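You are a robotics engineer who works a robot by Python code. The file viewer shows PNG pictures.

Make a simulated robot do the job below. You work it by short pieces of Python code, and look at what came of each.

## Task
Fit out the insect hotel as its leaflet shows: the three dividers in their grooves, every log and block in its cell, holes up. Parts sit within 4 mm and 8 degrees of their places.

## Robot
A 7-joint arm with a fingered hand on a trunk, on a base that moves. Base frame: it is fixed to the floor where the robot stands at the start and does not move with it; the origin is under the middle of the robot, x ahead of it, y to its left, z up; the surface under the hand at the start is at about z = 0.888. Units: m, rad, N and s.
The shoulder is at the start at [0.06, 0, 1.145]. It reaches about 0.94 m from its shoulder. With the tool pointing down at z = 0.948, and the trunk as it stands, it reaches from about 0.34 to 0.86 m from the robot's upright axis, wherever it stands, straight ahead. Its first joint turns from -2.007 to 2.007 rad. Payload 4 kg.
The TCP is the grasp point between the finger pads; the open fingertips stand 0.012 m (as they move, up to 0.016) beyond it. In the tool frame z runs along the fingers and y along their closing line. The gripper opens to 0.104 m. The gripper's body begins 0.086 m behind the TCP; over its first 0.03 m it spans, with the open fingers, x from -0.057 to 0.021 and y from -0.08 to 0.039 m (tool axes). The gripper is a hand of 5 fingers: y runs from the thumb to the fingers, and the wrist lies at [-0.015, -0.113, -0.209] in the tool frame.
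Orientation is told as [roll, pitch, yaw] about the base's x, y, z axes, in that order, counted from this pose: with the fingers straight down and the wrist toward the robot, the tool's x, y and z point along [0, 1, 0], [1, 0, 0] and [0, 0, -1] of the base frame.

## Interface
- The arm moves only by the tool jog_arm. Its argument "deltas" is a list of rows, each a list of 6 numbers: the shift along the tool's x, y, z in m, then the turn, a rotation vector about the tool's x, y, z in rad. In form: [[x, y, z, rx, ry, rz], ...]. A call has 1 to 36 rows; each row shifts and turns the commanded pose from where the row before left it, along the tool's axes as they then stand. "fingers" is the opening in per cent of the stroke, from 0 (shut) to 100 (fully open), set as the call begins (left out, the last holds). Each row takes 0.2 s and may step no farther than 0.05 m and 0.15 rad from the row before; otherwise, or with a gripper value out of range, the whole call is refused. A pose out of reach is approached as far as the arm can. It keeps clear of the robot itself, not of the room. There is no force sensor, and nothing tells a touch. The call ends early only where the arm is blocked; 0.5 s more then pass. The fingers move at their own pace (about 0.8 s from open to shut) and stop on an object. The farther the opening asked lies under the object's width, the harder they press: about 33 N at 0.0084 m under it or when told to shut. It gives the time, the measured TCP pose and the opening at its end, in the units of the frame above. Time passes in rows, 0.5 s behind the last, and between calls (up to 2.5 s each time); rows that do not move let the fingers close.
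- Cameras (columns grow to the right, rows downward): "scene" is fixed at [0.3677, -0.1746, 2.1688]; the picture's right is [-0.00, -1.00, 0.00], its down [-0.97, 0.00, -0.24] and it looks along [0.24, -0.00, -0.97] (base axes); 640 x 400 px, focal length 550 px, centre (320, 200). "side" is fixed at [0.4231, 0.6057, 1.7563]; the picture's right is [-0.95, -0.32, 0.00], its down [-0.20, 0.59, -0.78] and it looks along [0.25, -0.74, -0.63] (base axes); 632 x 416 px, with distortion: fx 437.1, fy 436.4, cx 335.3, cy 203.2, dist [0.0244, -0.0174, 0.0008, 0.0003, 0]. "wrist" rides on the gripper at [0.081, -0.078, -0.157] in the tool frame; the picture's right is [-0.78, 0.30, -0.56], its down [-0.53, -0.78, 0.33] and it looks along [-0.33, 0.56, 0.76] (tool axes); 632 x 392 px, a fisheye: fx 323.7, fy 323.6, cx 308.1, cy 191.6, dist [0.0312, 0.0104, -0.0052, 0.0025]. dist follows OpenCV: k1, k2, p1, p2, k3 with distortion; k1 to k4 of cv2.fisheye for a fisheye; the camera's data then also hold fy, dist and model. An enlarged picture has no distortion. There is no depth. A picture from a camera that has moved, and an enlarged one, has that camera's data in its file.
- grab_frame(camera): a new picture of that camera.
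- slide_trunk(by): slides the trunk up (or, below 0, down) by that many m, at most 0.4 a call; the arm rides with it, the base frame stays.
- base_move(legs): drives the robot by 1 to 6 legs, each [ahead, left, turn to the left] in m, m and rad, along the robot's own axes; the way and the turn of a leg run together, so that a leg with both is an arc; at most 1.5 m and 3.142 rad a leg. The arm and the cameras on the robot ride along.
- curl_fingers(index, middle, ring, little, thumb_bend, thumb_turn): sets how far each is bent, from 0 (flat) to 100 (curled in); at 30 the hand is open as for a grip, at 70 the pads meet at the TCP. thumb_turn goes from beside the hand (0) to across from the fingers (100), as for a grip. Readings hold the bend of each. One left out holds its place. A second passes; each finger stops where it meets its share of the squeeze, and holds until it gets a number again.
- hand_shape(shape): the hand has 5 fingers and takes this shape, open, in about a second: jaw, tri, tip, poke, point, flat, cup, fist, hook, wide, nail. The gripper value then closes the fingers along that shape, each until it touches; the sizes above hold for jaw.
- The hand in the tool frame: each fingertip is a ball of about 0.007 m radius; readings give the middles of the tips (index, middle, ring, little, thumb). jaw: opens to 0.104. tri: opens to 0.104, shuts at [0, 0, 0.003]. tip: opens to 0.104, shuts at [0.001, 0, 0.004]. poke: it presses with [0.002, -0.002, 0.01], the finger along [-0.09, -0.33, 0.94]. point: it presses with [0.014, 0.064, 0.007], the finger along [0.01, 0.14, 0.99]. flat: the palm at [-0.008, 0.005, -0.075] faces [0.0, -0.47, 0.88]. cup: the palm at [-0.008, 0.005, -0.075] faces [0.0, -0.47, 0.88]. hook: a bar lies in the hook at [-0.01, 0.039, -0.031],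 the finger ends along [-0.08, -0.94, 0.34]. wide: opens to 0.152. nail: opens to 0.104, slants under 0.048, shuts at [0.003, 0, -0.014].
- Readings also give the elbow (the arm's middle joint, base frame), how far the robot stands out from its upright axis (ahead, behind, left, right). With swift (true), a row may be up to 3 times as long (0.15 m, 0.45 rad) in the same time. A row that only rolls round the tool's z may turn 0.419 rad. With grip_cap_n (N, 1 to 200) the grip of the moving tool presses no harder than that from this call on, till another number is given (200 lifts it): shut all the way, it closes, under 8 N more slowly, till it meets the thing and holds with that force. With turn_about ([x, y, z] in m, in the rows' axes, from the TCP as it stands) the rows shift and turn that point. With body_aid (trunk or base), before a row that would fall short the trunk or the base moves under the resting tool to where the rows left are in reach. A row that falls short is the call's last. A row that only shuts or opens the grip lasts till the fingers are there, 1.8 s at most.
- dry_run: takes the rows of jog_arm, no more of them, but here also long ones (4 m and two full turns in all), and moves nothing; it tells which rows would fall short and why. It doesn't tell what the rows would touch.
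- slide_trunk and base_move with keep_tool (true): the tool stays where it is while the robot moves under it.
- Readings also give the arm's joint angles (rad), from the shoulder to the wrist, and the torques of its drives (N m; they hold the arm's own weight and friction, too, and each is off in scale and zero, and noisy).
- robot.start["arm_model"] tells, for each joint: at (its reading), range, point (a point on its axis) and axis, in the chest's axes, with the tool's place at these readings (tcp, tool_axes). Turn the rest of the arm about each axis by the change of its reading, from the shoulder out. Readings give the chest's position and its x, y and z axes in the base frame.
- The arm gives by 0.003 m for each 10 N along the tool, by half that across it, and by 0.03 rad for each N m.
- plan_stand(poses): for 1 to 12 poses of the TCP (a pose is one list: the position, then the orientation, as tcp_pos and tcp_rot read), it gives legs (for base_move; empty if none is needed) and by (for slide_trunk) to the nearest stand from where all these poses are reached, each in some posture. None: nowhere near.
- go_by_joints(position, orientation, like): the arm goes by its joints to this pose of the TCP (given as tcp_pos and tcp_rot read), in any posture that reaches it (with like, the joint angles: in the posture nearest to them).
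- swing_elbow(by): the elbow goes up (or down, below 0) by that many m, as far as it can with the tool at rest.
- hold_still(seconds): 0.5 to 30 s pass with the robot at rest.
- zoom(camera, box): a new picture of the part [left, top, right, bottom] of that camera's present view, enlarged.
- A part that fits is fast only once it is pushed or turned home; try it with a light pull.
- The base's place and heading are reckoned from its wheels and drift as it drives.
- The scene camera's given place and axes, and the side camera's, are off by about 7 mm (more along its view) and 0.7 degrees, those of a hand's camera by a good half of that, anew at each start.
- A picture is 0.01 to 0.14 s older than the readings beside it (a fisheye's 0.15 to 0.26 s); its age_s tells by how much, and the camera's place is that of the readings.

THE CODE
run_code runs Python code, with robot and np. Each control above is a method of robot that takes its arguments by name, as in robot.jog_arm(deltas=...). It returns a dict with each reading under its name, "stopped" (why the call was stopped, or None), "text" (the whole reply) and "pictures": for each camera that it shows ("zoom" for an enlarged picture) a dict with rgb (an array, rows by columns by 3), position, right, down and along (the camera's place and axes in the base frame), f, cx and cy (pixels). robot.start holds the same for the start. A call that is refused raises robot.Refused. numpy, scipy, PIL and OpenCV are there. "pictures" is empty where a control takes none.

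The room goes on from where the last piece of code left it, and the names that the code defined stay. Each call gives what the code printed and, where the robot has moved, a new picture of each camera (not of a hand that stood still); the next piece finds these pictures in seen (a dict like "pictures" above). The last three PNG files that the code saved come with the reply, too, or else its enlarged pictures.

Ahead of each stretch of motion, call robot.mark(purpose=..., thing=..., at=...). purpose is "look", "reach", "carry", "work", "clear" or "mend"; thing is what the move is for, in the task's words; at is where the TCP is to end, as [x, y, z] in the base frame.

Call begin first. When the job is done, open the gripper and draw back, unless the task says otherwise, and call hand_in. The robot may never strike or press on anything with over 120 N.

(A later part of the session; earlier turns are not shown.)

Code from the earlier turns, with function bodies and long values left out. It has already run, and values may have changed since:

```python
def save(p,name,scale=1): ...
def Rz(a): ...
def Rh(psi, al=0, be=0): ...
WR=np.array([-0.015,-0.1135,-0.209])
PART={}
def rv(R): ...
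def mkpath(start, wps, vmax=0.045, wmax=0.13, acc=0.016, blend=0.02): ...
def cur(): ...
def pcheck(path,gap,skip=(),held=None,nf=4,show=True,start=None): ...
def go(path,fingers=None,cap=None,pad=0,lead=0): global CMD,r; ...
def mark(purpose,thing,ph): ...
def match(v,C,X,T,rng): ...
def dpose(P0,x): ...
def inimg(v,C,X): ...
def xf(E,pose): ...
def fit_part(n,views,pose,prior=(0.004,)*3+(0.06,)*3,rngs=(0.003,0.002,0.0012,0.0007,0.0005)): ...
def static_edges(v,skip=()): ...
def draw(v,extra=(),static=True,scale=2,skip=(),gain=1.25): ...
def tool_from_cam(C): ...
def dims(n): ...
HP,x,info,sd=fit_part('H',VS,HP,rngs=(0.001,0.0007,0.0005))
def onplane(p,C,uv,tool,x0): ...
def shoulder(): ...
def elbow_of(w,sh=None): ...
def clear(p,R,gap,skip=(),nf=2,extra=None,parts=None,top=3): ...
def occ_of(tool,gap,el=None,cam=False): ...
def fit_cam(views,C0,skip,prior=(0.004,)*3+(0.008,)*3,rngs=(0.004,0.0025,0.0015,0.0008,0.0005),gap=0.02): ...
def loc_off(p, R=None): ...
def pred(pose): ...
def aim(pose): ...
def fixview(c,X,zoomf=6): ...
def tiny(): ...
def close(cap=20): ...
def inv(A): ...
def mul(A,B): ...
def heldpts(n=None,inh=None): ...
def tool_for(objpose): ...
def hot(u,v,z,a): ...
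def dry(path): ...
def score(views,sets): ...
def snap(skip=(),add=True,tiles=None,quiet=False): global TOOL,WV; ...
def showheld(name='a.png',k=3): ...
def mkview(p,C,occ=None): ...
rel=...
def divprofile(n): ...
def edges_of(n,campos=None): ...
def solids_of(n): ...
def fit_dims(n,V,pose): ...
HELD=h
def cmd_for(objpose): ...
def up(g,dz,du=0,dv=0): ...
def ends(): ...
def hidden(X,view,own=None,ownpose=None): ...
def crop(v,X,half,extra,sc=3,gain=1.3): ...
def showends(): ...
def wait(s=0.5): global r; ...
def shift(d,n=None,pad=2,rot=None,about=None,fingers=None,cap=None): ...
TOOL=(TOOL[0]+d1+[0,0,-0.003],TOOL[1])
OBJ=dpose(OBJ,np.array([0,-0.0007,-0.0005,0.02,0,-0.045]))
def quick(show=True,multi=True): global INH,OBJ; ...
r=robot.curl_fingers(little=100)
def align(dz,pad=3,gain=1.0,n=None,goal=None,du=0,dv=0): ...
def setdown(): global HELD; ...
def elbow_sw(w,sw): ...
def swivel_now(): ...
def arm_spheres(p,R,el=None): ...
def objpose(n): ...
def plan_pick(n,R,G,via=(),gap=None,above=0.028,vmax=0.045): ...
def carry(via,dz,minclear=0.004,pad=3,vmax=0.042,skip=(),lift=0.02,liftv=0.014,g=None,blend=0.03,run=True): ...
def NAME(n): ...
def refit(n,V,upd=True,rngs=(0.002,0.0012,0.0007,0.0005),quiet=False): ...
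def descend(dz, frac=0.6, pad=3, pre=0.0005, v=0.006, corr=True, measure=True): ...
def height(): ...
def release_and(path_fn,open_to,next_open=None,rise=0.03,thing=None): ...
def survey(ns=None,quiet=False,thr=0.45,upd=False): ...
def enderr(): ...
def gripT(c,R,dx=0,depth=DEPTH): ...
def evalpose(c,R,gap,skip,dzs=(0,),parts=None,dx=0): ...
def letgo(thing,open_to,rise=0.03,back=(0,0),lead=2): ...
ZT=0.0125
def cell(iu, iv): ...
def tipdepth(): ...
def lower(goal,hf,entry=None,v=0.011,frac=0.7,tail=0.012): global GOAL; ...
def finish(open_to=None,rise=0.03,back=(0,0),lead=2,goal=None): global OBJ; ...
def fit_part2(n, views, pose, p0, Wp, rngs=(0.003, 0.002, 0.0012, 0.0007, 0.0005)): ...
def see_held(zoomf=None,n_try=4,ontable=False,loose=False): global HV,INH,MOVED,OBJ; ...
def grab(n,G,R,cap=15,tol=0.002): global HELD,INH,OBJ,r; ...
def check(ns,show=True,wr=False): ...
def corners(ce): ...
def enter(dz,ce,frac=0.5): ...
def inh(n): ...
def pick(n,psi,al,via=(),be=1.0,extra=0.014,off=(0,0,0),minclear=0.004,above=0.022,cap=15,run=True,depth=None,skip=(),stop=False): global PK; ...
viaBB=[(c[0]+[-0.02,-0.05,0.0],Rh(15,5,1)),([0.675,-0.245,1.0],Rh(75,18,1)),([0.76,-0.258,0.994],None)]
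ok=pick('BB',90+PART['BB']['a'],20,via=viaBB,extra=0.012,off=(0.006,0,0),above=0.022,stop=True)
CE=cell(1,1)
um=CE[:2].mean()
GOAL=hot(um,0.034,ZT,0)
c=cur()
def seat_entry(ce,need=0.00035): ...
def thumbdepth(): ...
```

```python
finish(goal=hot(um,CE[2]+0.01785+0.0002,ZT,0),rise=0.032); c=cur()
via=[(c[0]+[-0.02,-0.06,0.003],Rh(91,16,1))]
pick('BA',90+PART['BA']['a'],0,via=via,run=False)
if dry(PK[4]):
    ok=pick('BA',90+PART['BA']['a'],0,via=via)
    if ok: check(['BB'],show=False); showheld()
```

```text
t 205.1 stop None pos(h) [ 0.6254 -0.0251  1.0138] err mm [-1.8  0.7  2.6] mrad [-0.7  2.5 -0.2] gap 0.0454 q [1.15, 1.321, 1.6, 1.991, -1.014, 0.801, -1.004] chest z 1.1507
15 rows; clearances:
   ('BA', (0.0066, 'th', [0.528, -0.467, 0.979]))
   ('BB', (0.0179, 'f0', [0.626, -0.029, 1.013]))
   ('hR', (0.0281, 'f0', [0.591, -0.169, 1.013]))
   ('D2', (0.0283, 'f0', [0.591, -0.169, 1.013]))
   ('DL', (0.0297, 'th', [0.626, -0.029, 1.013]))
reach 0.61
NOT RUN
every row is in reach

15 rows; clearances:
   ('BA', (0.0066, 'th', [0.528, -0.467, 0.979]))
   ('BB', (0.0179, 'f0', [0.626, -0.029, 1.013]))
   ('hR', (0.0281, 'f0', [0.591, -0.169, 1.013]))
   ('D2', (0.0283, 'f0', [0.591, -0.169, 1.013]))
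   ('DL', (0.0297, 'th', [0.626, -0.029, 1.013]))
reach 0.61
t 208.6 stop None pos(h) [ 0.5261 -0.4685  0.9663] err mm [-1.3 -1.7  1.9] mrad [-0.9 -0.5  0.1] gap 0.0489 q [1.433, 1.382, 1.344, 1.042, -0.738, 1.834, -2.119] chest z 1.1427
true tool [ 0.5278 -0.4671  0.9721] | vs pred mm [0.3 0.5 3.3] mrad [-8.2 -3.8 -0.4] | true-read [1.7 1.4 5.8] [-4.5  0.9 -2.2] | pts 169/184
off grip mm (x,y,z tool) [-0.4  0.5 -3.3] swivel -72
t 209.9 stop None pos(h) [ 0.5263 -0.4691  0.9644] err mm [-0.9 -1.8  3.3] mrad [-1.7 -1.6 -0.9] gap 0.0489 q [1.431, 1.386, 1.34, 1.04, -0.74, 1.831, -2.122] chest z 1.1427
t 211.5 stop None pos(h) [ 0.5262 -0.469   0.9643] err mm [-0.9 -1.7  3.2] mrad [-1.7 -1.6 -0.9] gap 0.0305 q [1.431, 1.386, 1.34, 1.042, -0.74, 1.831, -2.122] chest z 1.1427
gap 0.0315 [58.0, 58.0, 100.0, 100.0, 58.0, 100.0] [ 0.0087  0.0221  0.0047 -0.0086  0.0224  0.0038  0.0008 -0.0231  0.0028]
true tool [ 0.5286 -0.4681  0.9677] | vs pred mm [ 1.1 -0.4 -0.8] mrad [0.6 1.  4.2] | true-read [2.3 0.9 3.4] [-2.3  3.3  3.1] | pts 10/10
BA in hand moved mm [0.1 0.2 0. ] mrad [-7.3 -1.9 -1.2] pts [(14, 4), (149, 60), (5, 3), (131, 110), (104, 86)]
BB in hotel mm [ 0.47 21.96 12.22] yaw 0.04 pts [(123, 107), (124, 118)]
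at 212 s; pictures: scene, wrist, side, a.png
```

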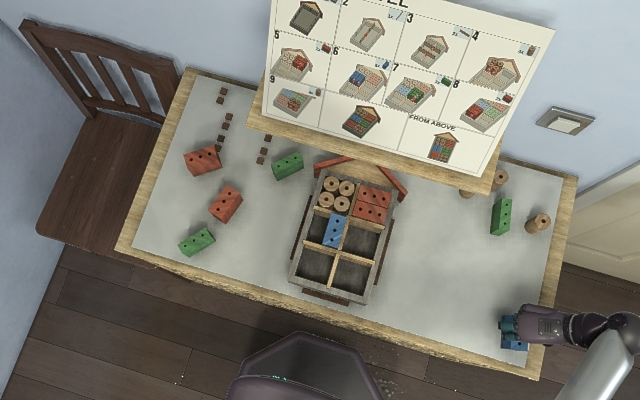

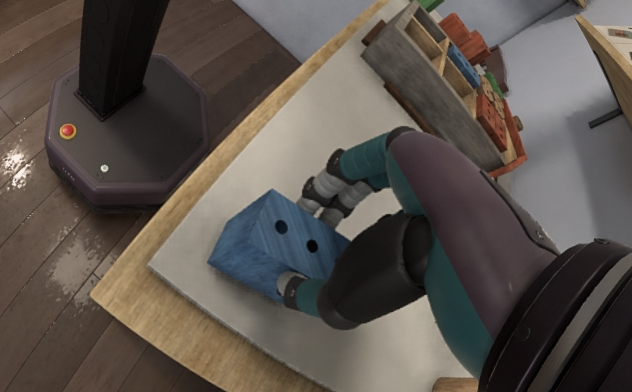

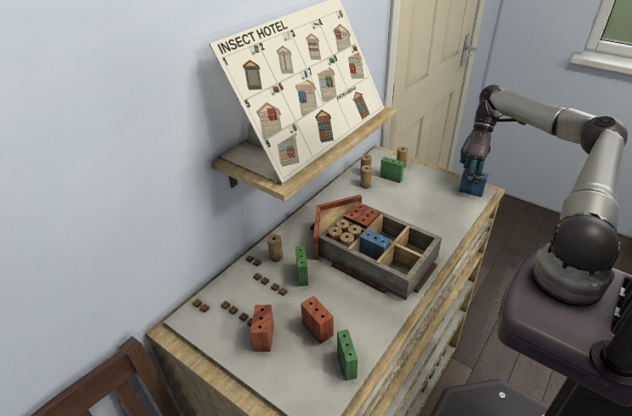

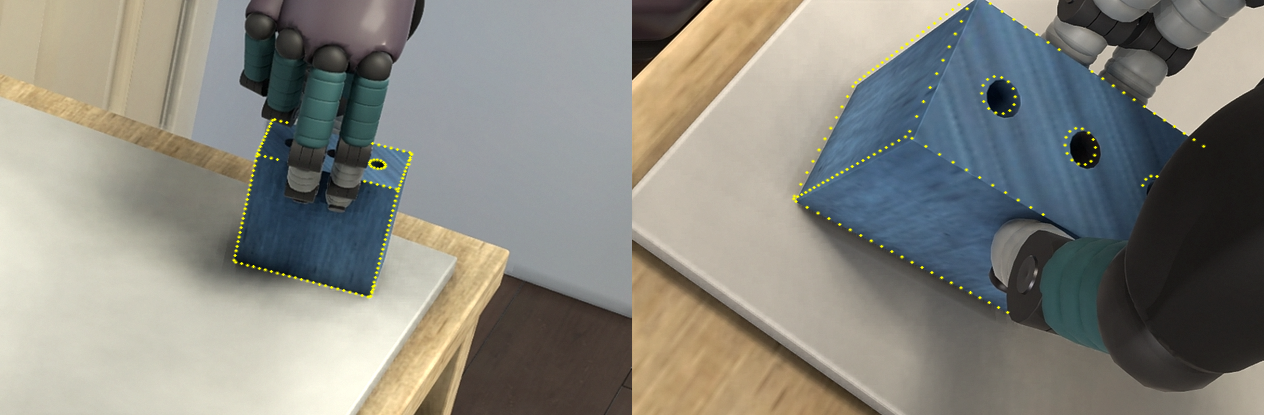

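```python
def carry(via,dz,minclear=0.004,pad=3,vmax=0.042,skip=(),lift=0.02,liftv=0.014,g=None,blend=0.03,run=True,loose=False):
    hov=aim(tool_for(up(g or GOAL,dz))); c=cur()
    path=mkpath(c,[(c[0]+[0,0,lift],c[1],liftv)]+[(np.array(w[0],float),hov[1] if w[1] is None else w[1]) for w in via]+[(hov[0],hov[1],0.02)],vmax=vmax,wmax=0.12,blend=blend)
    o=pcheck([pred(q) for q in path],dims(HELD)[1]-0.002,held=heldpts(),start=TOOL,skip=skip)
    if o[0][1][0]<minclear or not run: print('NOT RUN'); return False
    mark('carry',NAME(HELD),tool_for(GOAL)[0]); go(path,pad=pad); snap(); see_held(n_try=6,loose=loose); rel(); return True
refit('D1',[fixview('S',PART['D1']['c'],5),fixview('D',PART['D1']['c'],5)]); refit('D2',[fixview('S',PART['D2']['c'],5),fixview('D',PART['D2']['c'],5)])
CE=cell(1,1); CE[2]=inh('BB')[1]+0.01785; print(CE); um=CE[:2].mean(); vm=CE[2:].mean()
GOAL=hot(um,vm,ZT,0); c=cur()
if carry([(c[0]+[0.005,0.02,0.09],c[1]),([0.605,-0.10,1.066],None),([0.62,0.005,1.066],None)],0.07+0.004,minclear=0.003,loose=True):
    m=corners(CE); showheld()
```

```text
D1 in hotel mm [40.29  0.17  0.38] yaw 89.92 tilt mrad [-9.2  1.1] pts 225/255
D2 in hotel mm [-41.73  -0.35   0.18] yaw 90.04 tilt mrad [-8.   0.2] pts 295/318
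[-0.0377  0.0363  0.0398  0.078 ]
19 rows; clearances:
   ('BB', (0.0044, 'held', [0.624, 0.009, 1.054]))
   ('LD', (0.0109, 'held', [0.624, 0.009, 1.054]))
   ('LE', (0.0159, 'held', [0.624, 0.009, 1.054]))
   ('D1', (0.0162, 'held', [0.624, 0.009, 1.054]))
   ('RD', (0.0285, 'held', [0.615, -0.035, 1.071]))
t 217.6 stop None pos(h) [0.623  0.0101 1.0505] err mm [ 0.3 -0.3  2.5] mrad [-3.5 -0.8 -0.5] gap 0.0315 q [0.911, 0.984, 1.393, 1.724, -0.384, 0.974, -1.15] chest z 1.144
true tool [0.6249 0.0114 1.0532] | vs pred mm [ 1.3  1.9 -0.6] mrad [-2.4 -3.7 -0. ] | true-read [1.9 1.3 2.7] [-4.8 -0.1 -1.3] | pts 1412/1730
BA in hand moved mm [ 0.8 -1.2  1.6] mrad [-2.7 10.7  4. ] pts [(12, 11), (147, 122), (6, 3), (147, 130), (102, 29)]
bottom centre - goal mm [ 1.62  0.39 75.05] rot mrad [-5.   7.1  3.9] bottom z 0.9904
play front/back/right/left mm [ 2.56 -0.67  1.49  0.72] lowest over rim 17.2
at 218 s; pictures: scene, wrist, side, a.png
```

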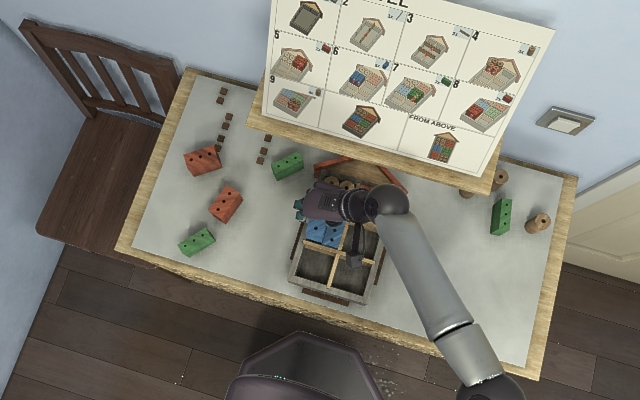

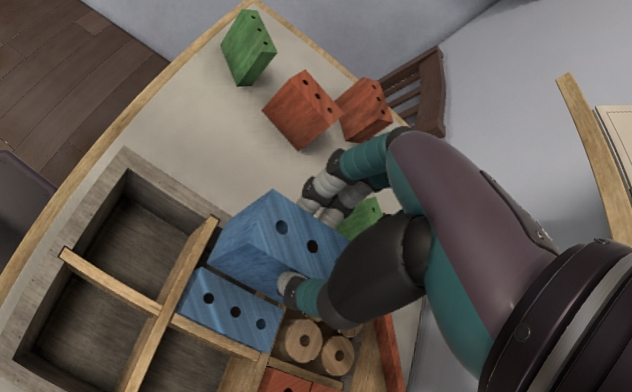

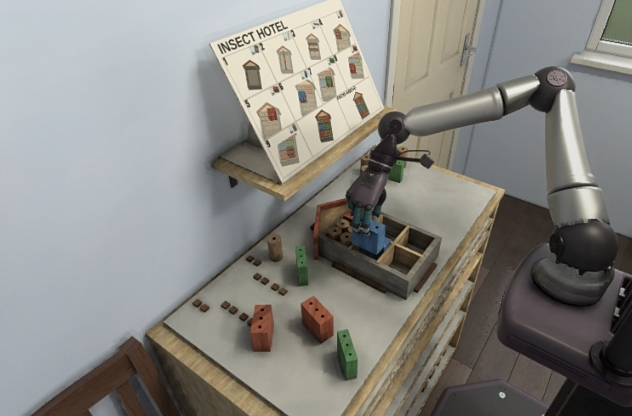

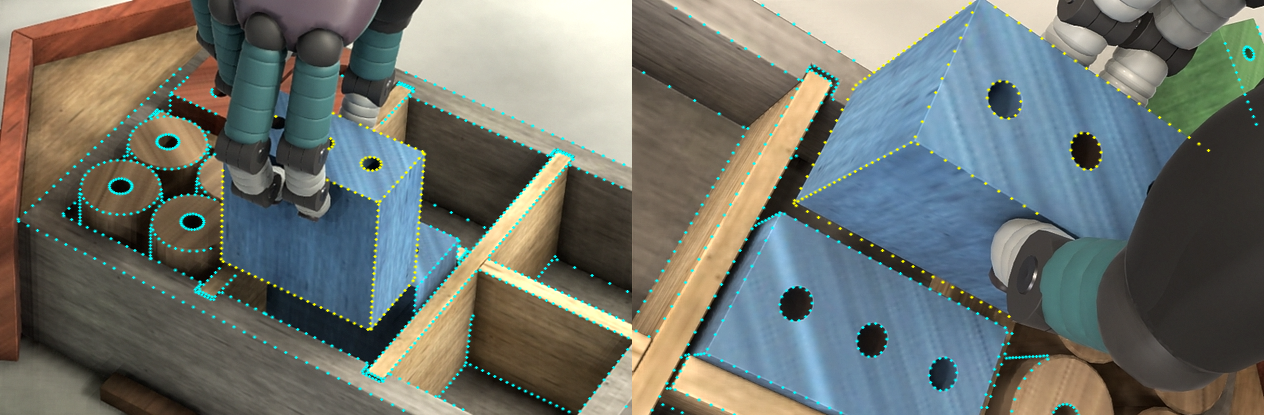

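```python
see_held(loose=True); rel()
if seat_entry(CE):
    print('tip depth',tipdepth(),thumbdepth())
    descend(height()-thumbdepth()-0.0008,frac=0,v=0.01,pad=2); corners(CE)
showheld()
```

```text
BA in hand moved mm [-0. -0.  0.] mrad [ 0.2  0.  -0.1] pts [(12, 11), (147, 122), (6, 3), (147, 130), (102, 26)]
bottom centre - goal mm [ 1.62  0.4  75.05] rot mrad [-4.7  7.1  3.8] bottom z 0.9904
play front/back/right/left mm [ 2.56 -0.67  1.51  0.71] lowest over rim 17.2
t 219.3 stop None pos(h) [0.6194 0.0104 1.0346] err mm [-1.4  0.6  1.1] mrad [-6.4  3.5  1.8] gap 0.0315 q [0.911, 1.0, 1.372, 1.749, -0.4, 0.941, -1.159] chest z 1.144
true tool [0.621  0.0094 1.0388] | vs pred mm [-1.3 -0.4 -0.1] mrad [-4.2  2.1  2.6] | true-read [ 1.6 -1.   4.2] [-4.5  0.  -1.3] | pts 1304/1575
BA in hand moved mm [ 0.4  0.6 -1. ] mrad [ 4.1 -1.3  1.6] pts [(12, 11), (128, 124), (6, 4), (147, 115), (102, 86)]
bottom centre - goal mm [-1.73 -0.7  59.69] rot mrad [-0.3  6.   5.4] bottom z 0.9751
play front/back/right/left mm [-0.81  2.64  0.35  1.75] lowest over rim 2.0
t 220.2 stop None pos(h) [0.6204 0.011  1.035 ] err mm [-1.9  0.5  2.1] mrad [-5.5 -0.9 -5.2] gap 0.0315 q [0.915, 1.0, 1.37, 1.754, -0.401, 0.927, -1.157] chest z 1.144
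true tool [0.6221 0.0094 1.0374] | vs pred mm [-1.3 -1.  -1. ] mrad [-1.1 -2.  -3.4] | true-read [ 1.7 -1.6  2.4] [-3.6  1.   0.4] | pts 1314/1572
BA in hand moved mm [ 0.1 -0.1  0.2] mrad [ 0.  -0.7 -1.7] pts [(12, 11), (126, 122), (6, 4), (148, 117), (101, 87)]
bottom centre - goal mm [-0.11 -0.66 58.43] rot mrad [ 1.6 -1.7 -4.7] bottom z 0.9738
play front/back/right/left mm [0.82 1.03 0.42 1.73] lowest over rim 0.8
t 221.3 stop None pos(h) [0.6208 0.0103 1.0314] err mm [-1.6 -0.9  3.5] mrad [-5.5 -0.9 -5.2] gap 0.0315 q [0.908, 1.005, 1.361, 1.756, -0.407, 0.918, -1.159] chest z 1.144
true tool [0.6228 0.0106 1.0338] | vs pred mm [-0.3 -0.2  0.6] mrad [-0.9 -1.8 -2.4] | true-read [2.  0.3 2.4] [-3.6  0.9  0.6] | pts 1294/1560
BA in hand moved mm [-0.   0.1 -0.2] mrad [-2.6  0.6  0.9] pts [(12, 11), (128, 123), (6, 4), (113, 97), (101, 25)]
bottom centre - goal mm [ 0.58  0.45 54.6 ] rot mrad [-1.  -1.3 -3.6] bottom z 0.97
play front/back/right/left mm [1.53 0.36 1.56 0.66] lowest over rim -3.0
tip depth 0.017566269309759575 0.01746531603947398
t 223.2 stop None pos(h) [0.6197 0.0112 0.9937] err mm [-2.1  0.4  2.1] mrad [-5.5 -0.9 -5.2] gap 0.0315 q [0.887, 1.052, 1.299, 1.782, -0.443, 0.848, -1.178] chest z 1.144
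true tool [0.6219 0.0106 0.9978] | vs pred mm [-0.5  0.4  0.7] mrad [-1.9 -2.4 -1. ] | true-read [ 2.2 -0.6  4.1] [-3.4  1.1  0.6] | pts 1063/1264
BA in hand moved mm [-0.1 -0.1  0.1] mrad [ 0.2 -1.5 -0.6] pts [(12, 11), (92, 88), (6, 4), (73, 60), (65, 53)]
bottom centre - goal mm [-0.23  0.37 18.7 ] rot mrad [-0.5 -2.6 -4.2] bottom z 0.9341
play front/back/right/left mm [0.71 1.17 1.46 0.72] lowest over rim -38.9
at 223 s; pictures: scene, wrist, side, a.png
```

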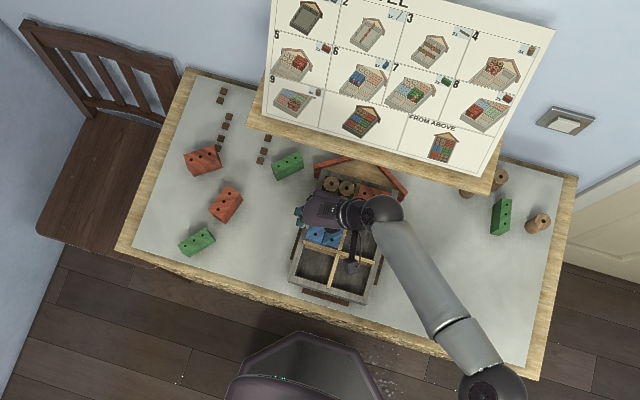

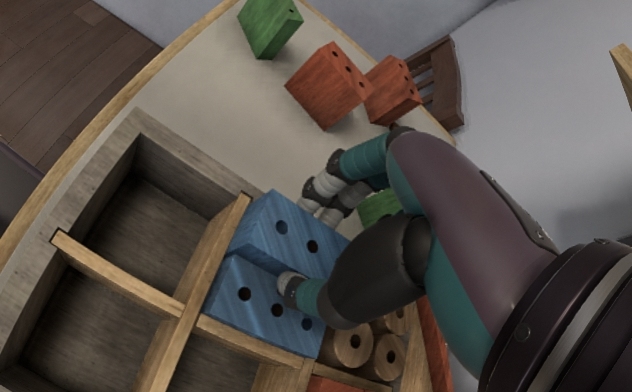

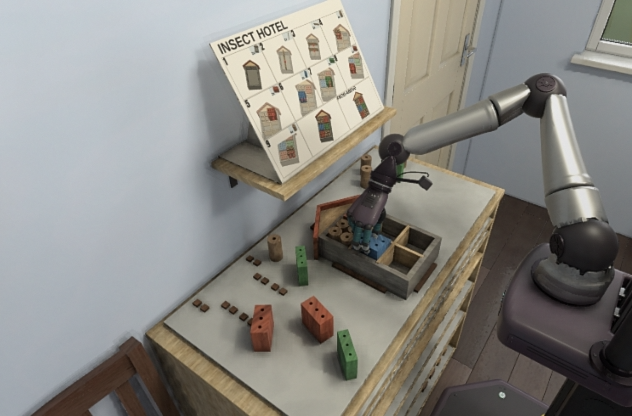

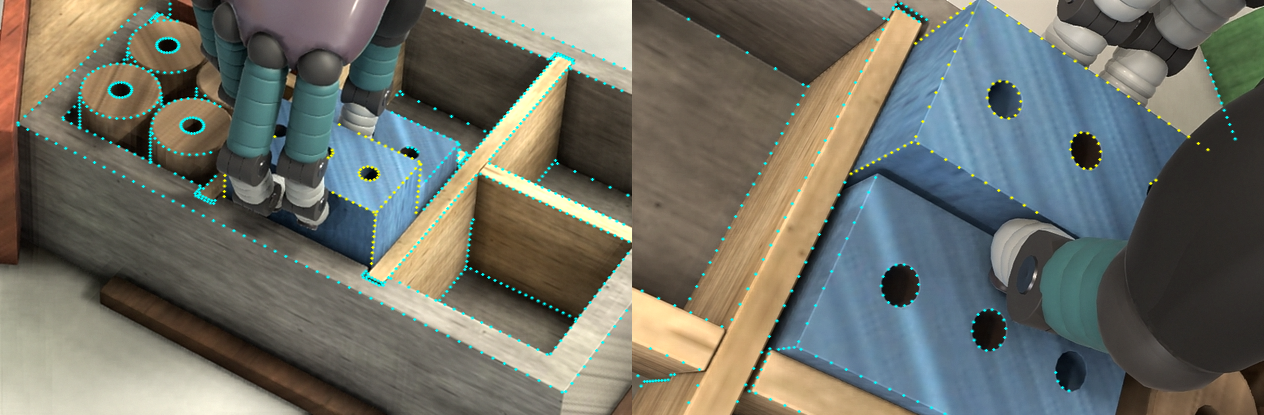

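```python
finish(rise=0.022)
SWS=(-55,-90)
for al in(15,20,25,30):
    R=Rh(90+PART['GC']['a'],al,1); dep=0.006+0.0085*np.sin(np.radians(al)); G=gripT(PART['GC']['c'],R,0,dep)
    print('GC',al,'reach %.3f'%np.linalg.norm(G+R@WR-shoulder()),[clear(G+np.array(d),R,0.037,skip=['GC'],top=1)[0] for d in[(0,0,0),(0,0,0.03),(0,0,0.09)]])
SWS=(-25,-70)
for al in(8,12,16,20):
    R=Rh(90+PART['GB']['a'],al,1); dep=0.008; G=gripT(PART['GB']['c'],R,0,dep)
    print('GB',al,[clear(G+np.array(d),R,0.037,skip=['GB'],top=1)[0] for d in[(0,0,0),(0,0,0.027),(-0.03,0,0.04),(-0.06,0,0.09)]])
tiny()
```

```text
t 225.3 stop None pos(h) [0.6211 0.0107 1.0153] err mm [-0.7 -0.1  1.7] mrad [-5.5 -0.9 -5.2] gap 0.0471 q [0.901, 1.021, 1.335, 1.768, -0.417, 0.888, -1.171] chest z 1.144
GC 15 reach 0.689 [(0.026, 'LF', 'th'), (0.0376, 'LF', 'th'), (0.0711, 'shelf', 'palm')]
GC 20 reach 0.676 [(0.0258, 'LF', 'th'), (0.0372, 'LF', 'th'), (0.0719, 'shelf', 'palm')]
GC 25 reach 0.663 [(0.0256, 'LF', 'th'), (0.0369, 'LF', 'th'), (0.073, 'shelf', 'palm')]
GC 30 reach 0.651 [(0.0254, 'LF', 'th'), (0.0366, 'LF', 'th'), (0.0744, 'shelf', 'palm')]
GB 8 [(0.0267, 'shelf', 'wrist'), (0.0134, 'shelf', 'wrist'), (0.0329, 'shelf', 'wrist'), (0.0195, 'shelf', 'palm')]
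GB 12 [(0.0357, 'shelf', 'wrist'), (0.0211, 'shelf', 'wrist'), (0.0389, 'shelf', 'wrist'), (0.0206, 'shelf', 'palm')]
GB 16 [(0.0435, 'shelf', 'wrist'), (0.0281, 'shelf', 'wrist'), (0.0453, 'shelf', 'wrist'), (0.0225, 'shelf', 'palm')]
GB 20 [(0.0442, 'roof', 'th'), (0.0356, 'shelf', 'wrist'), (0.0521, 'shelf', 'wrist'), (0.024, 'shelf', 'palm')]
at 225 s; pictures: scene, wrist, side, a.png
```

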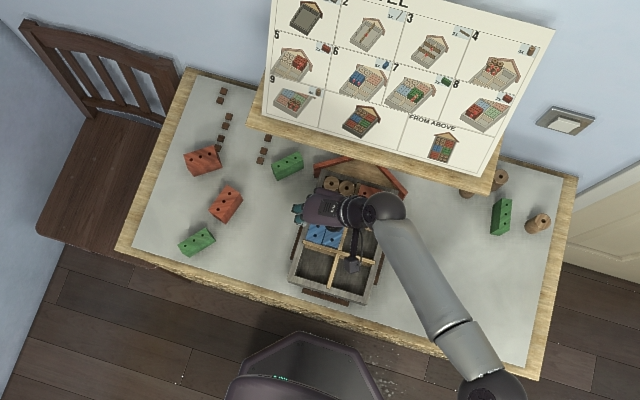

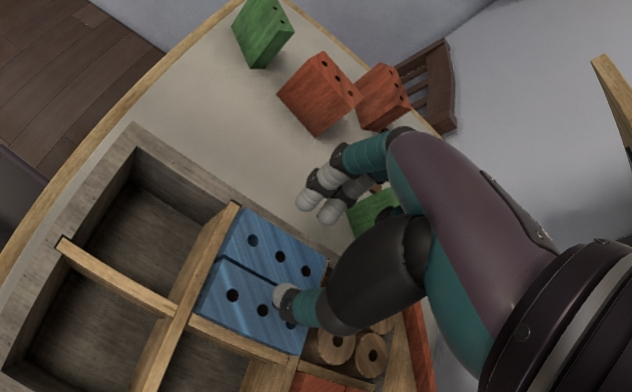

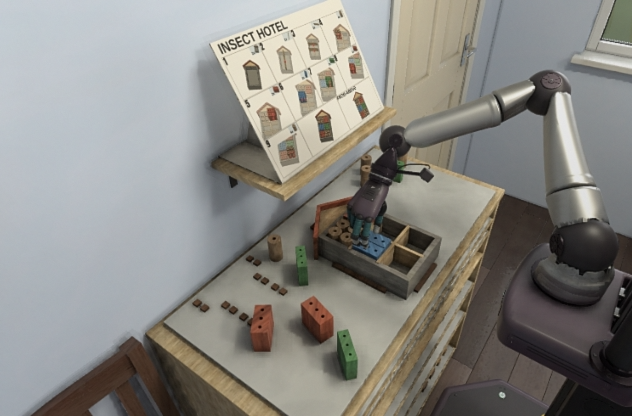

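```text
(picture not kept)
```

```python
SWS=(-55,-90); c=cur()
via=[(c[0]+[0.0,-0.07,0.002],Rh(91,5,1)),([0.69,-0.33,1.01],None)]
pick('GC',90+PART['GC']['a'],20,via=via,run=False)
if dry(PK[4]):
    ok=pick('GC',90+PART['GC']['a'],20,via=via)
    if ok: check(['BB','BA'],show=False); showheld()
```

```text
16 rows; clearances:
   ('GC', (0.0067, 'th', [0.772, -0.383, 0.977]))
   ('BB', (0.0188, 'th', [0.622, 0.008, 1.016]))
   ('BA', (0.0203, 'f0', [0.622, 0.008, 1.016]))
   ('LF', (0.0256, 'th', [0.772, -0.384, 0.967]))
   ('RD', (0.0277, 'f1', [0.646, -0.155, 1.018]))
reach 0.676
NOT RUN
every row is in reach

16 rows; clearances:
   ('GC', (0.0067, 'th', [0.772, -0.383, 0.977]))
   ('BB', (0.0188, 'th', [0.622, 0.008, 1.016]))
   ('BA', (0.0203, 'f0', [0.622, 0.008, 1.016]))
   ('LF', (0.0256, 'th', [0.772, -0.384, 0.967]))
   ('RD', (0.0277, 'f1', [0.646, -0.155, 1.018]))
reach 0.676
t 229.0 stop None pos(h) [ 0.7732 -0.3842  0.9637] err mm [ 0.3 -2.7  2.3] mrad [-3.4 -0.3 -1.8] gap 0.0388 q [0.925, 1.47, 1.323, 0.552, -0.572, 1.6, -2.211] chest z 1.1442
true tool [ 0.7735 -0.3836  0.9672] | vs pred mm [ 1.3 -0.1 -0.3] mrad [-2.5 -3.4 -1.5] | true-read [0.3 0.6 3.5] [-2.5  0.6 -2. ] | pts 304/330
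off grip mm (x,y,z tool) [-1.1 -0.3  0.7] swivel -74
t 231.7 stop None pos(h) [ 0.7713 -0.3829  0.9623] err mm [-1.7 -1.4  0.9] mrad [-3.4 -0.3 -1.8] gap 0.0189 q [0.929, 1.468, 1.323, 0.562, -0.571, 1.597, -2.21] chest z 1.1442
gap 0.0194 [63.0, 63.0, 100.0, 100.0, 63.0, 100.0] [ 0.0089  0.0158  0.0039 -0.0092  0.0167  0.0042 -0.0006 -0.016   0.0032]
true tool [ 0.7729 -0.3831  0.9656] | vs pred mm [-0.3  0.5 -1.6] mrad [-0.8 -2.1 -0.5] | true-read [ 1.7 -0.3  3.4] [-2.6 -0.7 -2.1] | pts 118/139
GC in hand moved mm [-1.   0.2  0.6] mrad [  9.6 -20.1   3.4] pts [(11, 10), (148, 138), (2, 1), (142, 126), (90, 80)]
BB in hotel mm [ 0.45 21.73 12.19] yaw 0.06 pts [(114, 104), (124, 118)]
BA in hotel mm [-1.05 59.82 12.1 ] yaw -0.11 pts [(122, 118), (123, 123)]
at 233 s; pictures: scene, wrist, side, a.png
```

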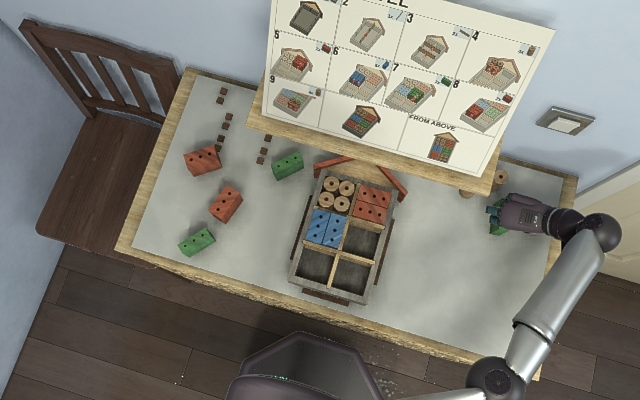

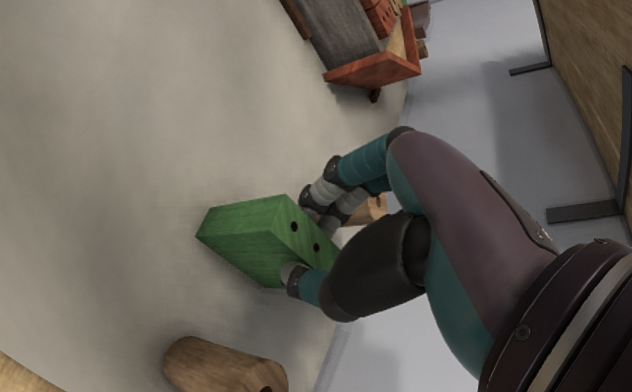

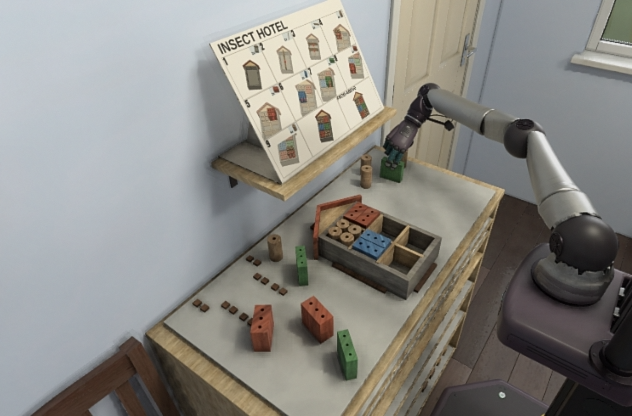

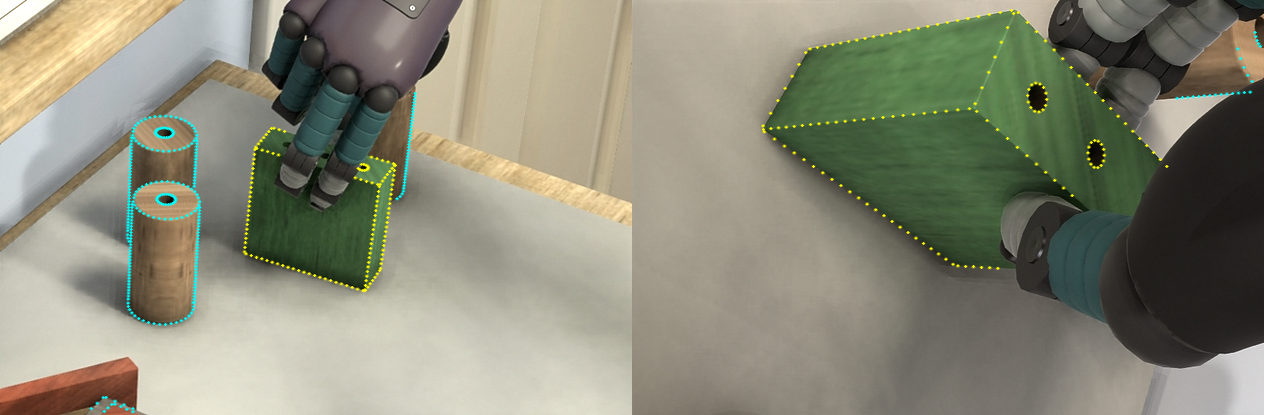

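```python
SWS=(-25,-60,-90)
refit('DL',[fixview('S',PART['DL']['c'],3.5),fixview('D',PART['DL']['c'],4)])
CE=cell(1,0); print(CE); vm=CE[2:].mean(); TG=0.01165
GOAL=hot(-0.012,vm,ZT,-90); c=cur()
if carry([(c[0]+[-0.03,0.005,0.085],Rh(92,20,1)),([0.65,-0.23,1.055],Rh(45,20,1)),([0.612,-0.10,1.053],None)],0.058+0.005,minclear=0.003):
    if seat_entry(CE):
        print('tip depth',tipdepth(),thumbdepth())
        lower(hot(CE[0]+TG-0.0003,vm,ZT,-90),thumbdepth()-0.0125+0.001,tail=0.035); corners(CE)
    showheld()
```

```text
DL in hotel mm [-0.04 -0.4   0.1 ] yaw -179.92 tilt mrad [ 0.  17.9] pts 211/289
[-0.0377  0.0363 -0.078  -0.0044]
21 rows; clearances:
   ('hR', (0.0053, 'held', [0.611, -0.09, 1.04]))
   ('DL', (0.0055, 'held', [0.611, -0.09, 1.04]))
   ('BB', (0.0091, 'held', [0.611, -0.09, 1.04]))
   ('D2', (0.015, 'held', [0.611, -0.09, 1.04]))
   ('shelf', (0.0242, 'palm', [0.694, -0.302, 1.056]))
t 238.5 stop None pos(h) [ 0.6103 -0.0892  1.0372] err mm [-0.3  1.4  2.2] mrad [-4.4  4.8  1.1] gap 0.0191 q [0.037, 0.175, 0.241, 2.199, -1.272, 0.436, 1.175] chest z 1.1441
true tool [ 0.6097 -0.0886  1.0409] | vs pred mm [-1.6  1.6  0.7] mrad [-4.8  3.6  1. ] | true-read [-0.6  0.6  3.7] [-2.2  3.7 -3.3] | pts 1645/1948
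GC in hand moved mm [-0.1 -0.1 -0. ] mrad [-2.5 -0.9  0.2] pts [(10, 9), (148, 128), (2, 1), (111, 68), (32, 6)]
bottom centre - goal mm [-1.85  0.99 63.7 ] rot mrad [-7.2  2.8  1.1] bottom z 0.9789
play front/back/right/left mm [12.19 38.46  1.78 -0.2 ] lowest over rim 5.9
t 239.5 stop None pos(h) [ 0.6112 -0.0917  1.0349] err mm [-1.2  0.2  3.1] mrad [-0.7 -0.5  0.9] gap 0.0191 q [0.038, 0.182, 0.232, 2.201, -1.299, 0.417, 1.201] chest z 1.1441
true tool [ 0.6118 -0.0921  1.0382] | vs pred mm [-0.6 -1.3  0.8] mrad [ 3.3 -1.2  0.6] | true-read [ 0.6 -0.4  3.3] [ 0.3  5.9 -3. ] | pts 1651/1960
GC in hand moved mm [-0.1  0.3 -0. ] mrad [ 8.7 -0.6  1.5] pts [(11, 9), (148, 102), (2, 1), (116, 54), (29, 22)]
bottom centre - goal mm [ 0.43 -1.   60.93] rot mrad [11.9 -2.7  2. ] bottom z 0.9762
play front/back/right/left mm [14.44 36.14 -0.22  1.77] lowest over rim 3.0
t 240.4 stop None pos(h) [ 0.6116 -0.0911  1.0334] err mm [-0.4 -0.7  2.2] mrad [-1.5 -2.2  2. ] gap 0.0191 q [0.03, 0.187, 0.23, 2.203, -1.323, 0.428, 1.225] chest z 1.1441
true tool [ 0.6118 -0.0905  1.0363] | vs pred mm [-0.1 -0.8 -0.7] mrad [ 0.2 -3.8  2.5] | true-read [0.2 0.6 2.9] [-1.1  4.5 -2.2] | pts 1615/1936
GC in hand moved mm [ 0.2 -0.4 -0.1] mrad [-8.4  0.8 -3.6] pts [(10, 9), (148, 131), (2, 1), (101, 76), (32, 30)]
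bottom centre - goal mm [ 0.67 -0.98 58.95] rot mrad [-5.8 -3.2 -0.8] bottom z 0.9742
play front/back/right/left mm [14.71 35.95 -0.19  1.77] lowest over rim 1.2
t 241.3 stop None pos(h) [ 0.612  -0.0911  1.0336] err mm [ 0.6 -1.4  3. ] mrad [-5.  -2.1  1.5] gap 0.0191 q [0.028, 0.188, 0.23, 2.203, -1.325, 0.429, 1.229] chest z 1.1441
true tool [ 0.612  -0.0905  1.0354] | vs pred mm [ 0.7 -1.3 -0.8] mrad [-2.9 -4.8  0.5] | true-read [-0.   0.6  1.8] [-0.5  2.6 -3. ] | pts 1634/1931
GC in hand moved mm [-0.1  0.2  0.1] mrad [1.2 0.1 1.5] pts [(11, 9), (148, 128), (2, 1), (101, 78), (31, 31)]
bottom centre - goal mm [ 0.81 -0.57 58.22] rot mrad [-4.1 -3.  -0.2] bottom z 0.9735
play front/back/right/left mm [14.88 35.83  0.23  1.37] lowest over rim 0.5
t 242.5 stop None pos(h) [ 0.6098 -0.0901  1.0278] err mm [-0.9 -1.   1.9] mrad [-5.  -4.1  1.5] gap 0.0191 q [0.019, 0.197, 0.227, 2.208, -1.358, 0.429, 1.267] chest z 1.1441
true tool [ 0.6113 -0.0894  1.0319] | vs pred mm [ 0.7 -0.6  0.5] mrad [-2.8 -4.3  0.9] | true-read [1.6 0.7 4.1] [-0.9  4.3 -2.7] | pts 1574/1844
GC in hand moved mm [-0.1  0.  -0. ] mrad [ 0.6  0.  -0.8] pts [(10, 8), (138, 116), (2, 1), (97, 71), (32, 29)]
bottom centre - goal mm [ 0.09  0.49 54.69] rot mrad [-3.8 -3.3 -0.6] bottom z 0.9699
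play front/back/right/left mm [14.14 36.53  1.29  0.3 ] lowest over rim -3.0
tip depth 0.021468366720437615 0.018940471554657716
t 245.0 stop None pos(h) [ 0.5958 -0.0895  0.9814] err mm [-0.5  0.2  2.7] mrad [-2.7  1.6  0.1] gap 0.0191 q [-0.019, 0.3, 0.192, 2.278, -1.723, 0.429, 1.665] chest z 1.1449
true tool [ 0.5971 -0.0897  0.9858] | vs pred mm [0.5 0.1 1. ] mrad [-1.   4.4  0.8] | true-read [ 1.3 -0.2  4.4] [-0.8  6.8 -1.8] | pts 1160/1353
GC in hand moved mm [0.2 0.1 0.1] mrad [ -8.4 -11.9  -1.9] pts [(10, 10), (80, 71), (2, 1), (57, 16), (12, 9)]
bottom centre - goal mm [ 0.59 -0.03  8.67] rot mrad [-7.2 -4.6 -2.6] bottom z 0.9239
play front/back/right/left mm [ 0.19 50.34  0.74  0.8 ] lowest over rim -49.1
at 245 s; pictures: scene, wrist, side, a.png
```

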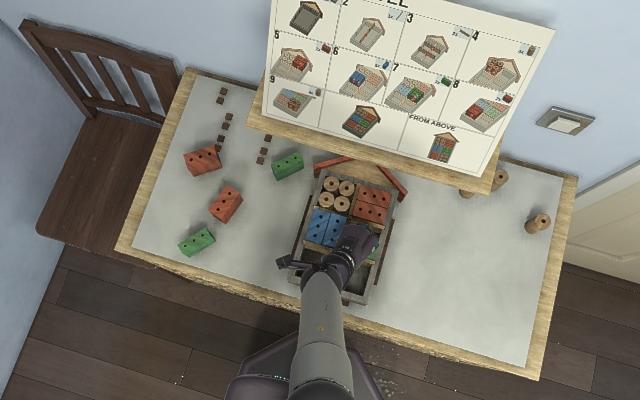

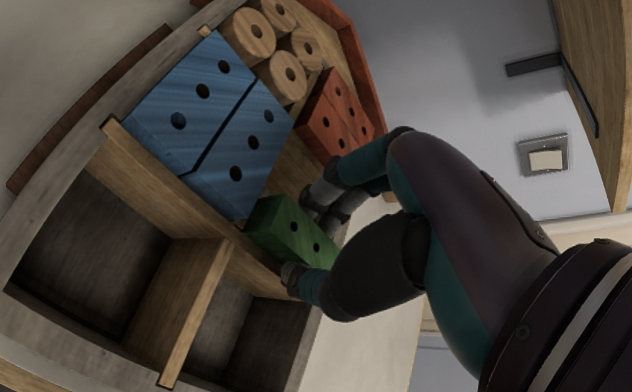

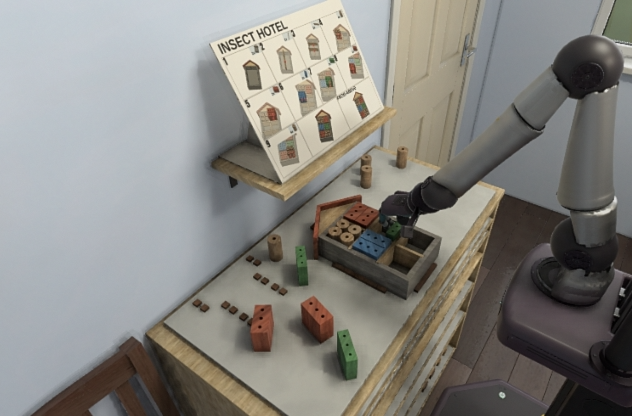

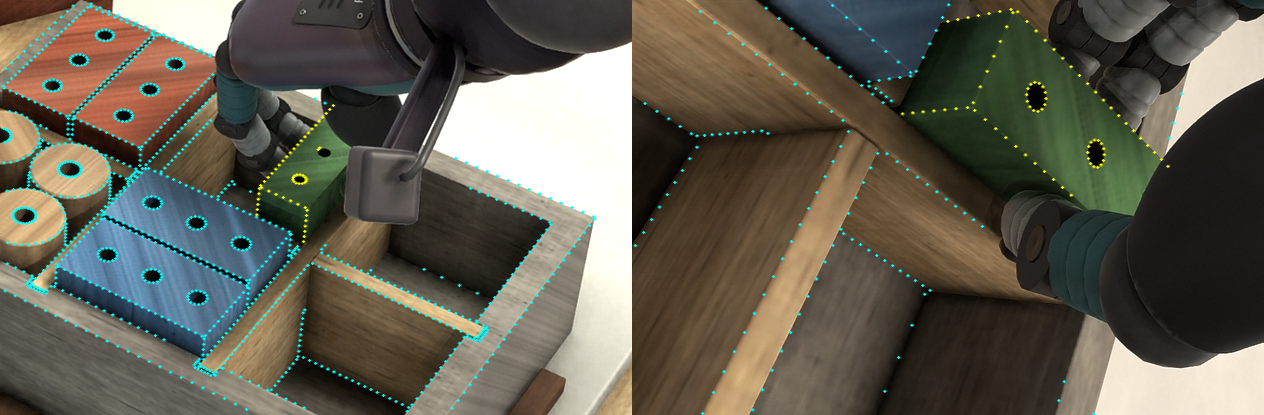

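```python
def seat_entry(ce,need=0.0003):
    m=corners(ce)
    for k in range(3):
        if m.min()>=need: break
        w=np.abs(rv(GOAL[1]@OBJ[1].T)).max()
        descend(max(0.0003,height()-0.0610),frac=0.6 if w>0.01 else 0,v=0.004,pad=2,pre=0.0002); m=corners(ce)
    if m.min()<0.0001: print('NOT ALIGNED'); return False
    h=height(); dz=h-0.0535
    descend(dz,frac=0,v=0.004,pad=2,corr=m.min()<0.0005); corners(ce); return height()<0.056 and MOVED<0.0012
finish(goal=hot(CE[0]+TG+0.0002,vm,ZT,-90),rise=0.034); c=cur()
SWS=(0,-35,-70)
ok=pick('GB',90+PART['GB']['a'],12,via=[(c[0]+[0.015,0.07,0.004],Rh(12,18,1)),([0.70,0.11,1.005],None)],above=0.021)
if ok: check(['GC'],show=False); showheld()
```

```text
t 247.3 stop None pos(h) [ 0.595  -0.091   1.0148] err mm [-1.3 -1.3  2.1] mrad [-2.7  5.6  0.1] gap 0.0328 q [-0.002, 0.195, 0.202, 2.258, -1.436, 0.412, 1.361] chest z 1.1457
13 rows; clearances:
   ('GB', (0.0063, 'f0', [0.746, 0.124, 0.978]))
   ('GC', (0.0196, 'f0', [0.597, -0.087, 1.015]))
   ('BA', (0.0201, 'th', [0.656, 0.044, 1.016]))
   ('BB', (0.0221, 'f0', [0.605, -0.051, 1.02]))
   ('LD', (0.0247, 'f1', [0.644, 0.025, 1.018]))
reach 0.474
t 250.4 stop None pos(h) [0.7446 0.1254 0.9647] err mm [-0.8  0.2  1.5] mrad [-5.9  6.1  0. ] gap 0.036 q [0.077, 0.768, 0.579, 1.669, -1.168, 0.227, 0.461] chest z 1.1449
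true tool [0.7458 0.1246 0.9694] | vs pred mm [-0.6  0.5  0.8] mrad [-3.8  1.2 -1.6] | true-read [ 1.2 -0.7  4.7] [-5.3  3.7 -2.1] | pts 463/496
off grip mm (x,y,z tool) [ 0.6 -0.1 -1. ] swivel -22
t 251.9 stop None pos(h) [0.7444 0.1256 0.9649] err mm [-1.1  0.4  1.7] mrad [-5.9  6.1  0. ] gap 0.0162 q [0.077, 0.766, 0.579, 1.669, -1.168, 0.225, 0.461] chest z 1.1449
gap 0.0192 [64.0, 64.0, 99.0, 100.0, 62.0, 100.0] [ 0.0083  0.014   0.0042 -0.0097  0.0157  0.0046  0.     -0.0191  0.0038]
true tool [0.7457 0.1246 0.9668] | vs pred mm [-0.5  0.1 -2.3] mrad [-1.2  0.7 -0.8] | true-read [ 0.8 -0.7  1.9] [-4.9  5.4 -3.3] | pts 309/330
GB in hand moved mm [-0.8 -1.5  0.1] mrad [-8.3  5.7 48.4] pts [(142, 122), (1, 0), (152, 121)]
GC in hotel mm [-27.52 -40.45  12.12] yaw -90.79 pts [(113, 21), (54, 15)]
at 253 s; pictures: scene, wrist, side, a.png
```

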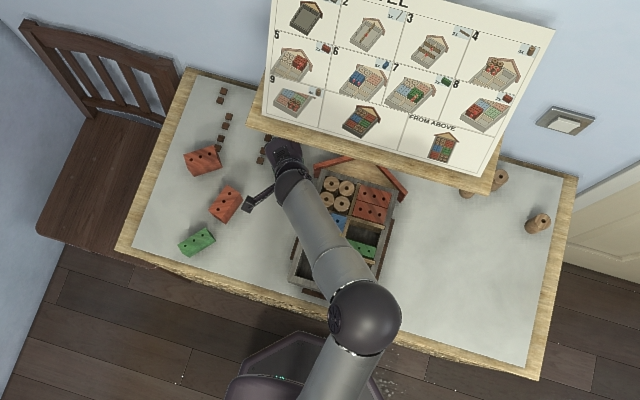

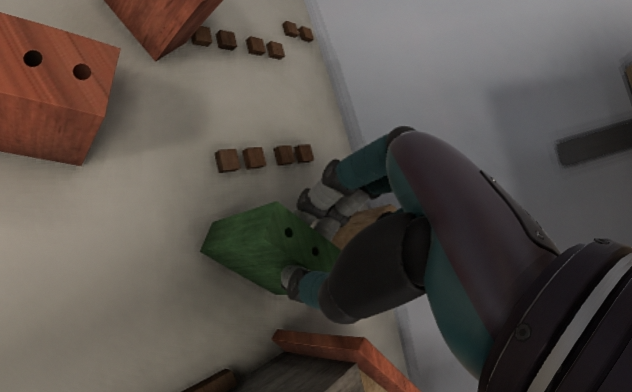

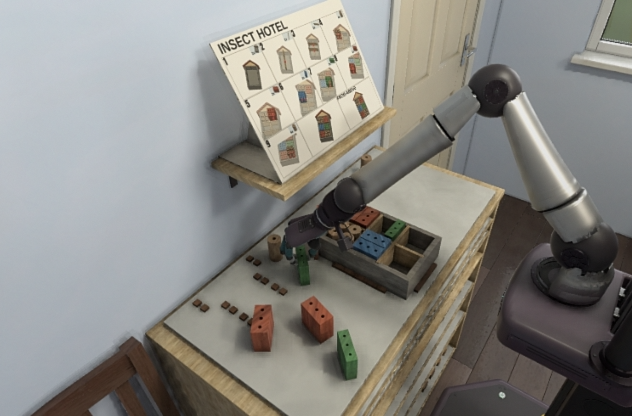

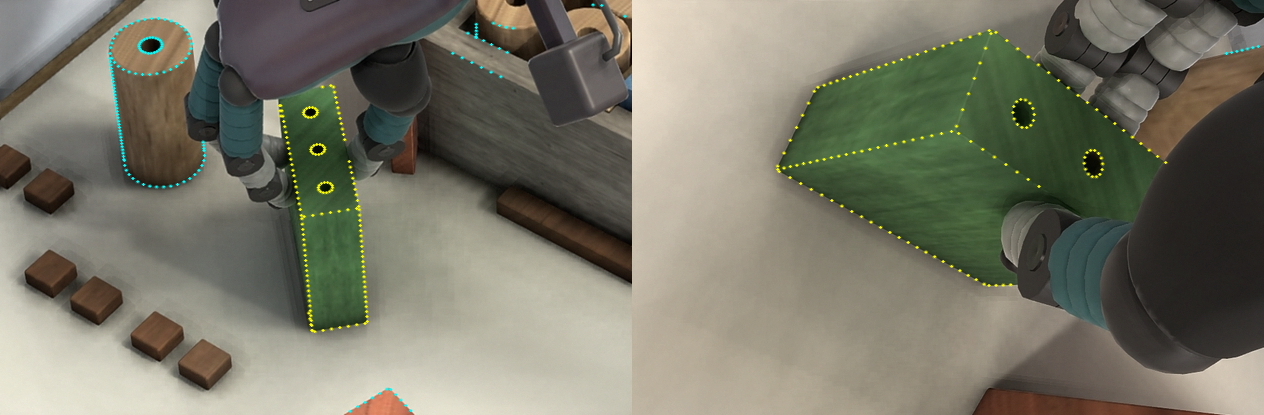

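```python
X=PART['GC']['c']; V=[fixview('D',X),fixview('S',X)]
best=None
for du in np.arange(-0.028,-0.008,0.002):
    ps,x,info,sd=fit_part('GC',V,hot(du,vm,ZT,-90),prior=(0.003,0.003,0.001,0.02,0.02,0.05),rngs=(0.002,0.0012,0.0007,0.0005)); s=sum(i[1] for i in info)
    if best is None or s>best[0]: best=(s,ps,info)
PART['GC']=dict(c=best[1][0],a=-90.,R=best[1][1]); q=mul(inv(HP),best[1]); print(q[0]*1000,np.degrees(rv(q[1]@Rz(np.pi/2))),best[2])
save(np.hstack([crop(v,X,230,[],sc=2) for v in V]),'a.png')
```

```text
[-21.8804 -40.5478  12.3162] [-0.4291 -1.2174 -0.4105] [(116, 77, 0.077), (76, 63, 0.07)]
at 253 s; pictures: a.png
```

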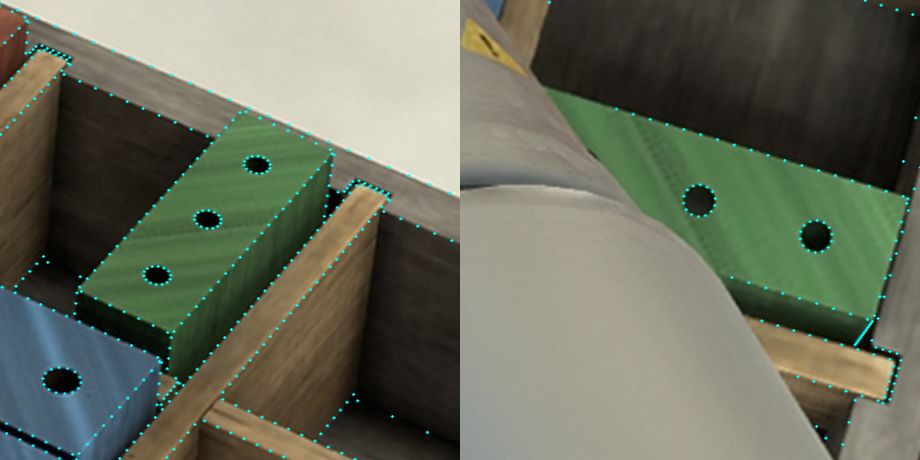

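```python
PART['GC']=dict(c=hot(-0.0216,-0.0405,ZT,0)[0],a=-90.)
SWS=(0,-35,-70)
CE=cell(1,0); CE[0]=-0.0216+TG
GOAL=hot(0.012,vm,ZT,-90); c=cur()
if carry([(c[0]+[-0.04,-0.003,0.05],c[1]),([0.675,0.10,1.064],Rh(35,12,1)),([0.64,-0.06,1.066],None),([0.635,-0.088,1.062],None)],0.058+0.006,minclear=0.003,lift=0.015):
    see_held(loose=True); rel(); corners(CE); showheld()
```

```text
15 rows; clearances:
   ('hR', (0.0063, 'held', [0.637, -0.088, 1.043]))
   ('DL', (0.0065, 'held', [0.637, -0.088, 1.043]))
   ('BB', (0.0091, 'held', [0.636, -0.088, 1.049]))
   ('GC', (0.0098, 'held', [0.636, -0.088, 1.049]))
   ('shelf', (0.0192, 'palm', [0.674, 0.089, 1.069]))
t 256.5 stop None pos(h) [ 0.6371 -0.0893  1.0401] err mm [ 0.1 -1.2  2.8] mrad [-3.3  4.   1. ] gap 0.0192 q [0.246, 0.222, 0.396, 2.128, -1.19, 0.372, 1.131] chest z 1.1443
true tool [ 0.6371 -0.0892  1.0432] | vs pred mm [ 0.2 -1.4  0.4] mrad [-1.2  2.2  0.9] | true-read [-0.   0.1  3.1] [-0.8  3.2 -1.6] | pts 1687/2117
GB in hand moved mm [ 0.   0.2 -0. ] mrad [-14.    0.6   4.4] pts [(143, 118), (1, 1), (128, 103)]
bottom centre - goal mm [ 0.04 -2.21 64.47] rot mrad [-15.    3.    5.2] bottom z 0.9797
GB in hand moved mm [-0.1  0.1  0.1] mrad [-0.7 -0.4 -0.1] pts [(143, 117), (1, 0), (128, 104)]
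bottom centre - goal mm [ 0.   -2.16 64.57] rot mrad [-15.7   2.6   5.1] bottom z 0.9798
play front/back/right/left mm [10.12 12.46 -1.42  2.91] lowest over rim 6.5
at 257 s; pictures: scene, wrist, side, a.png
```

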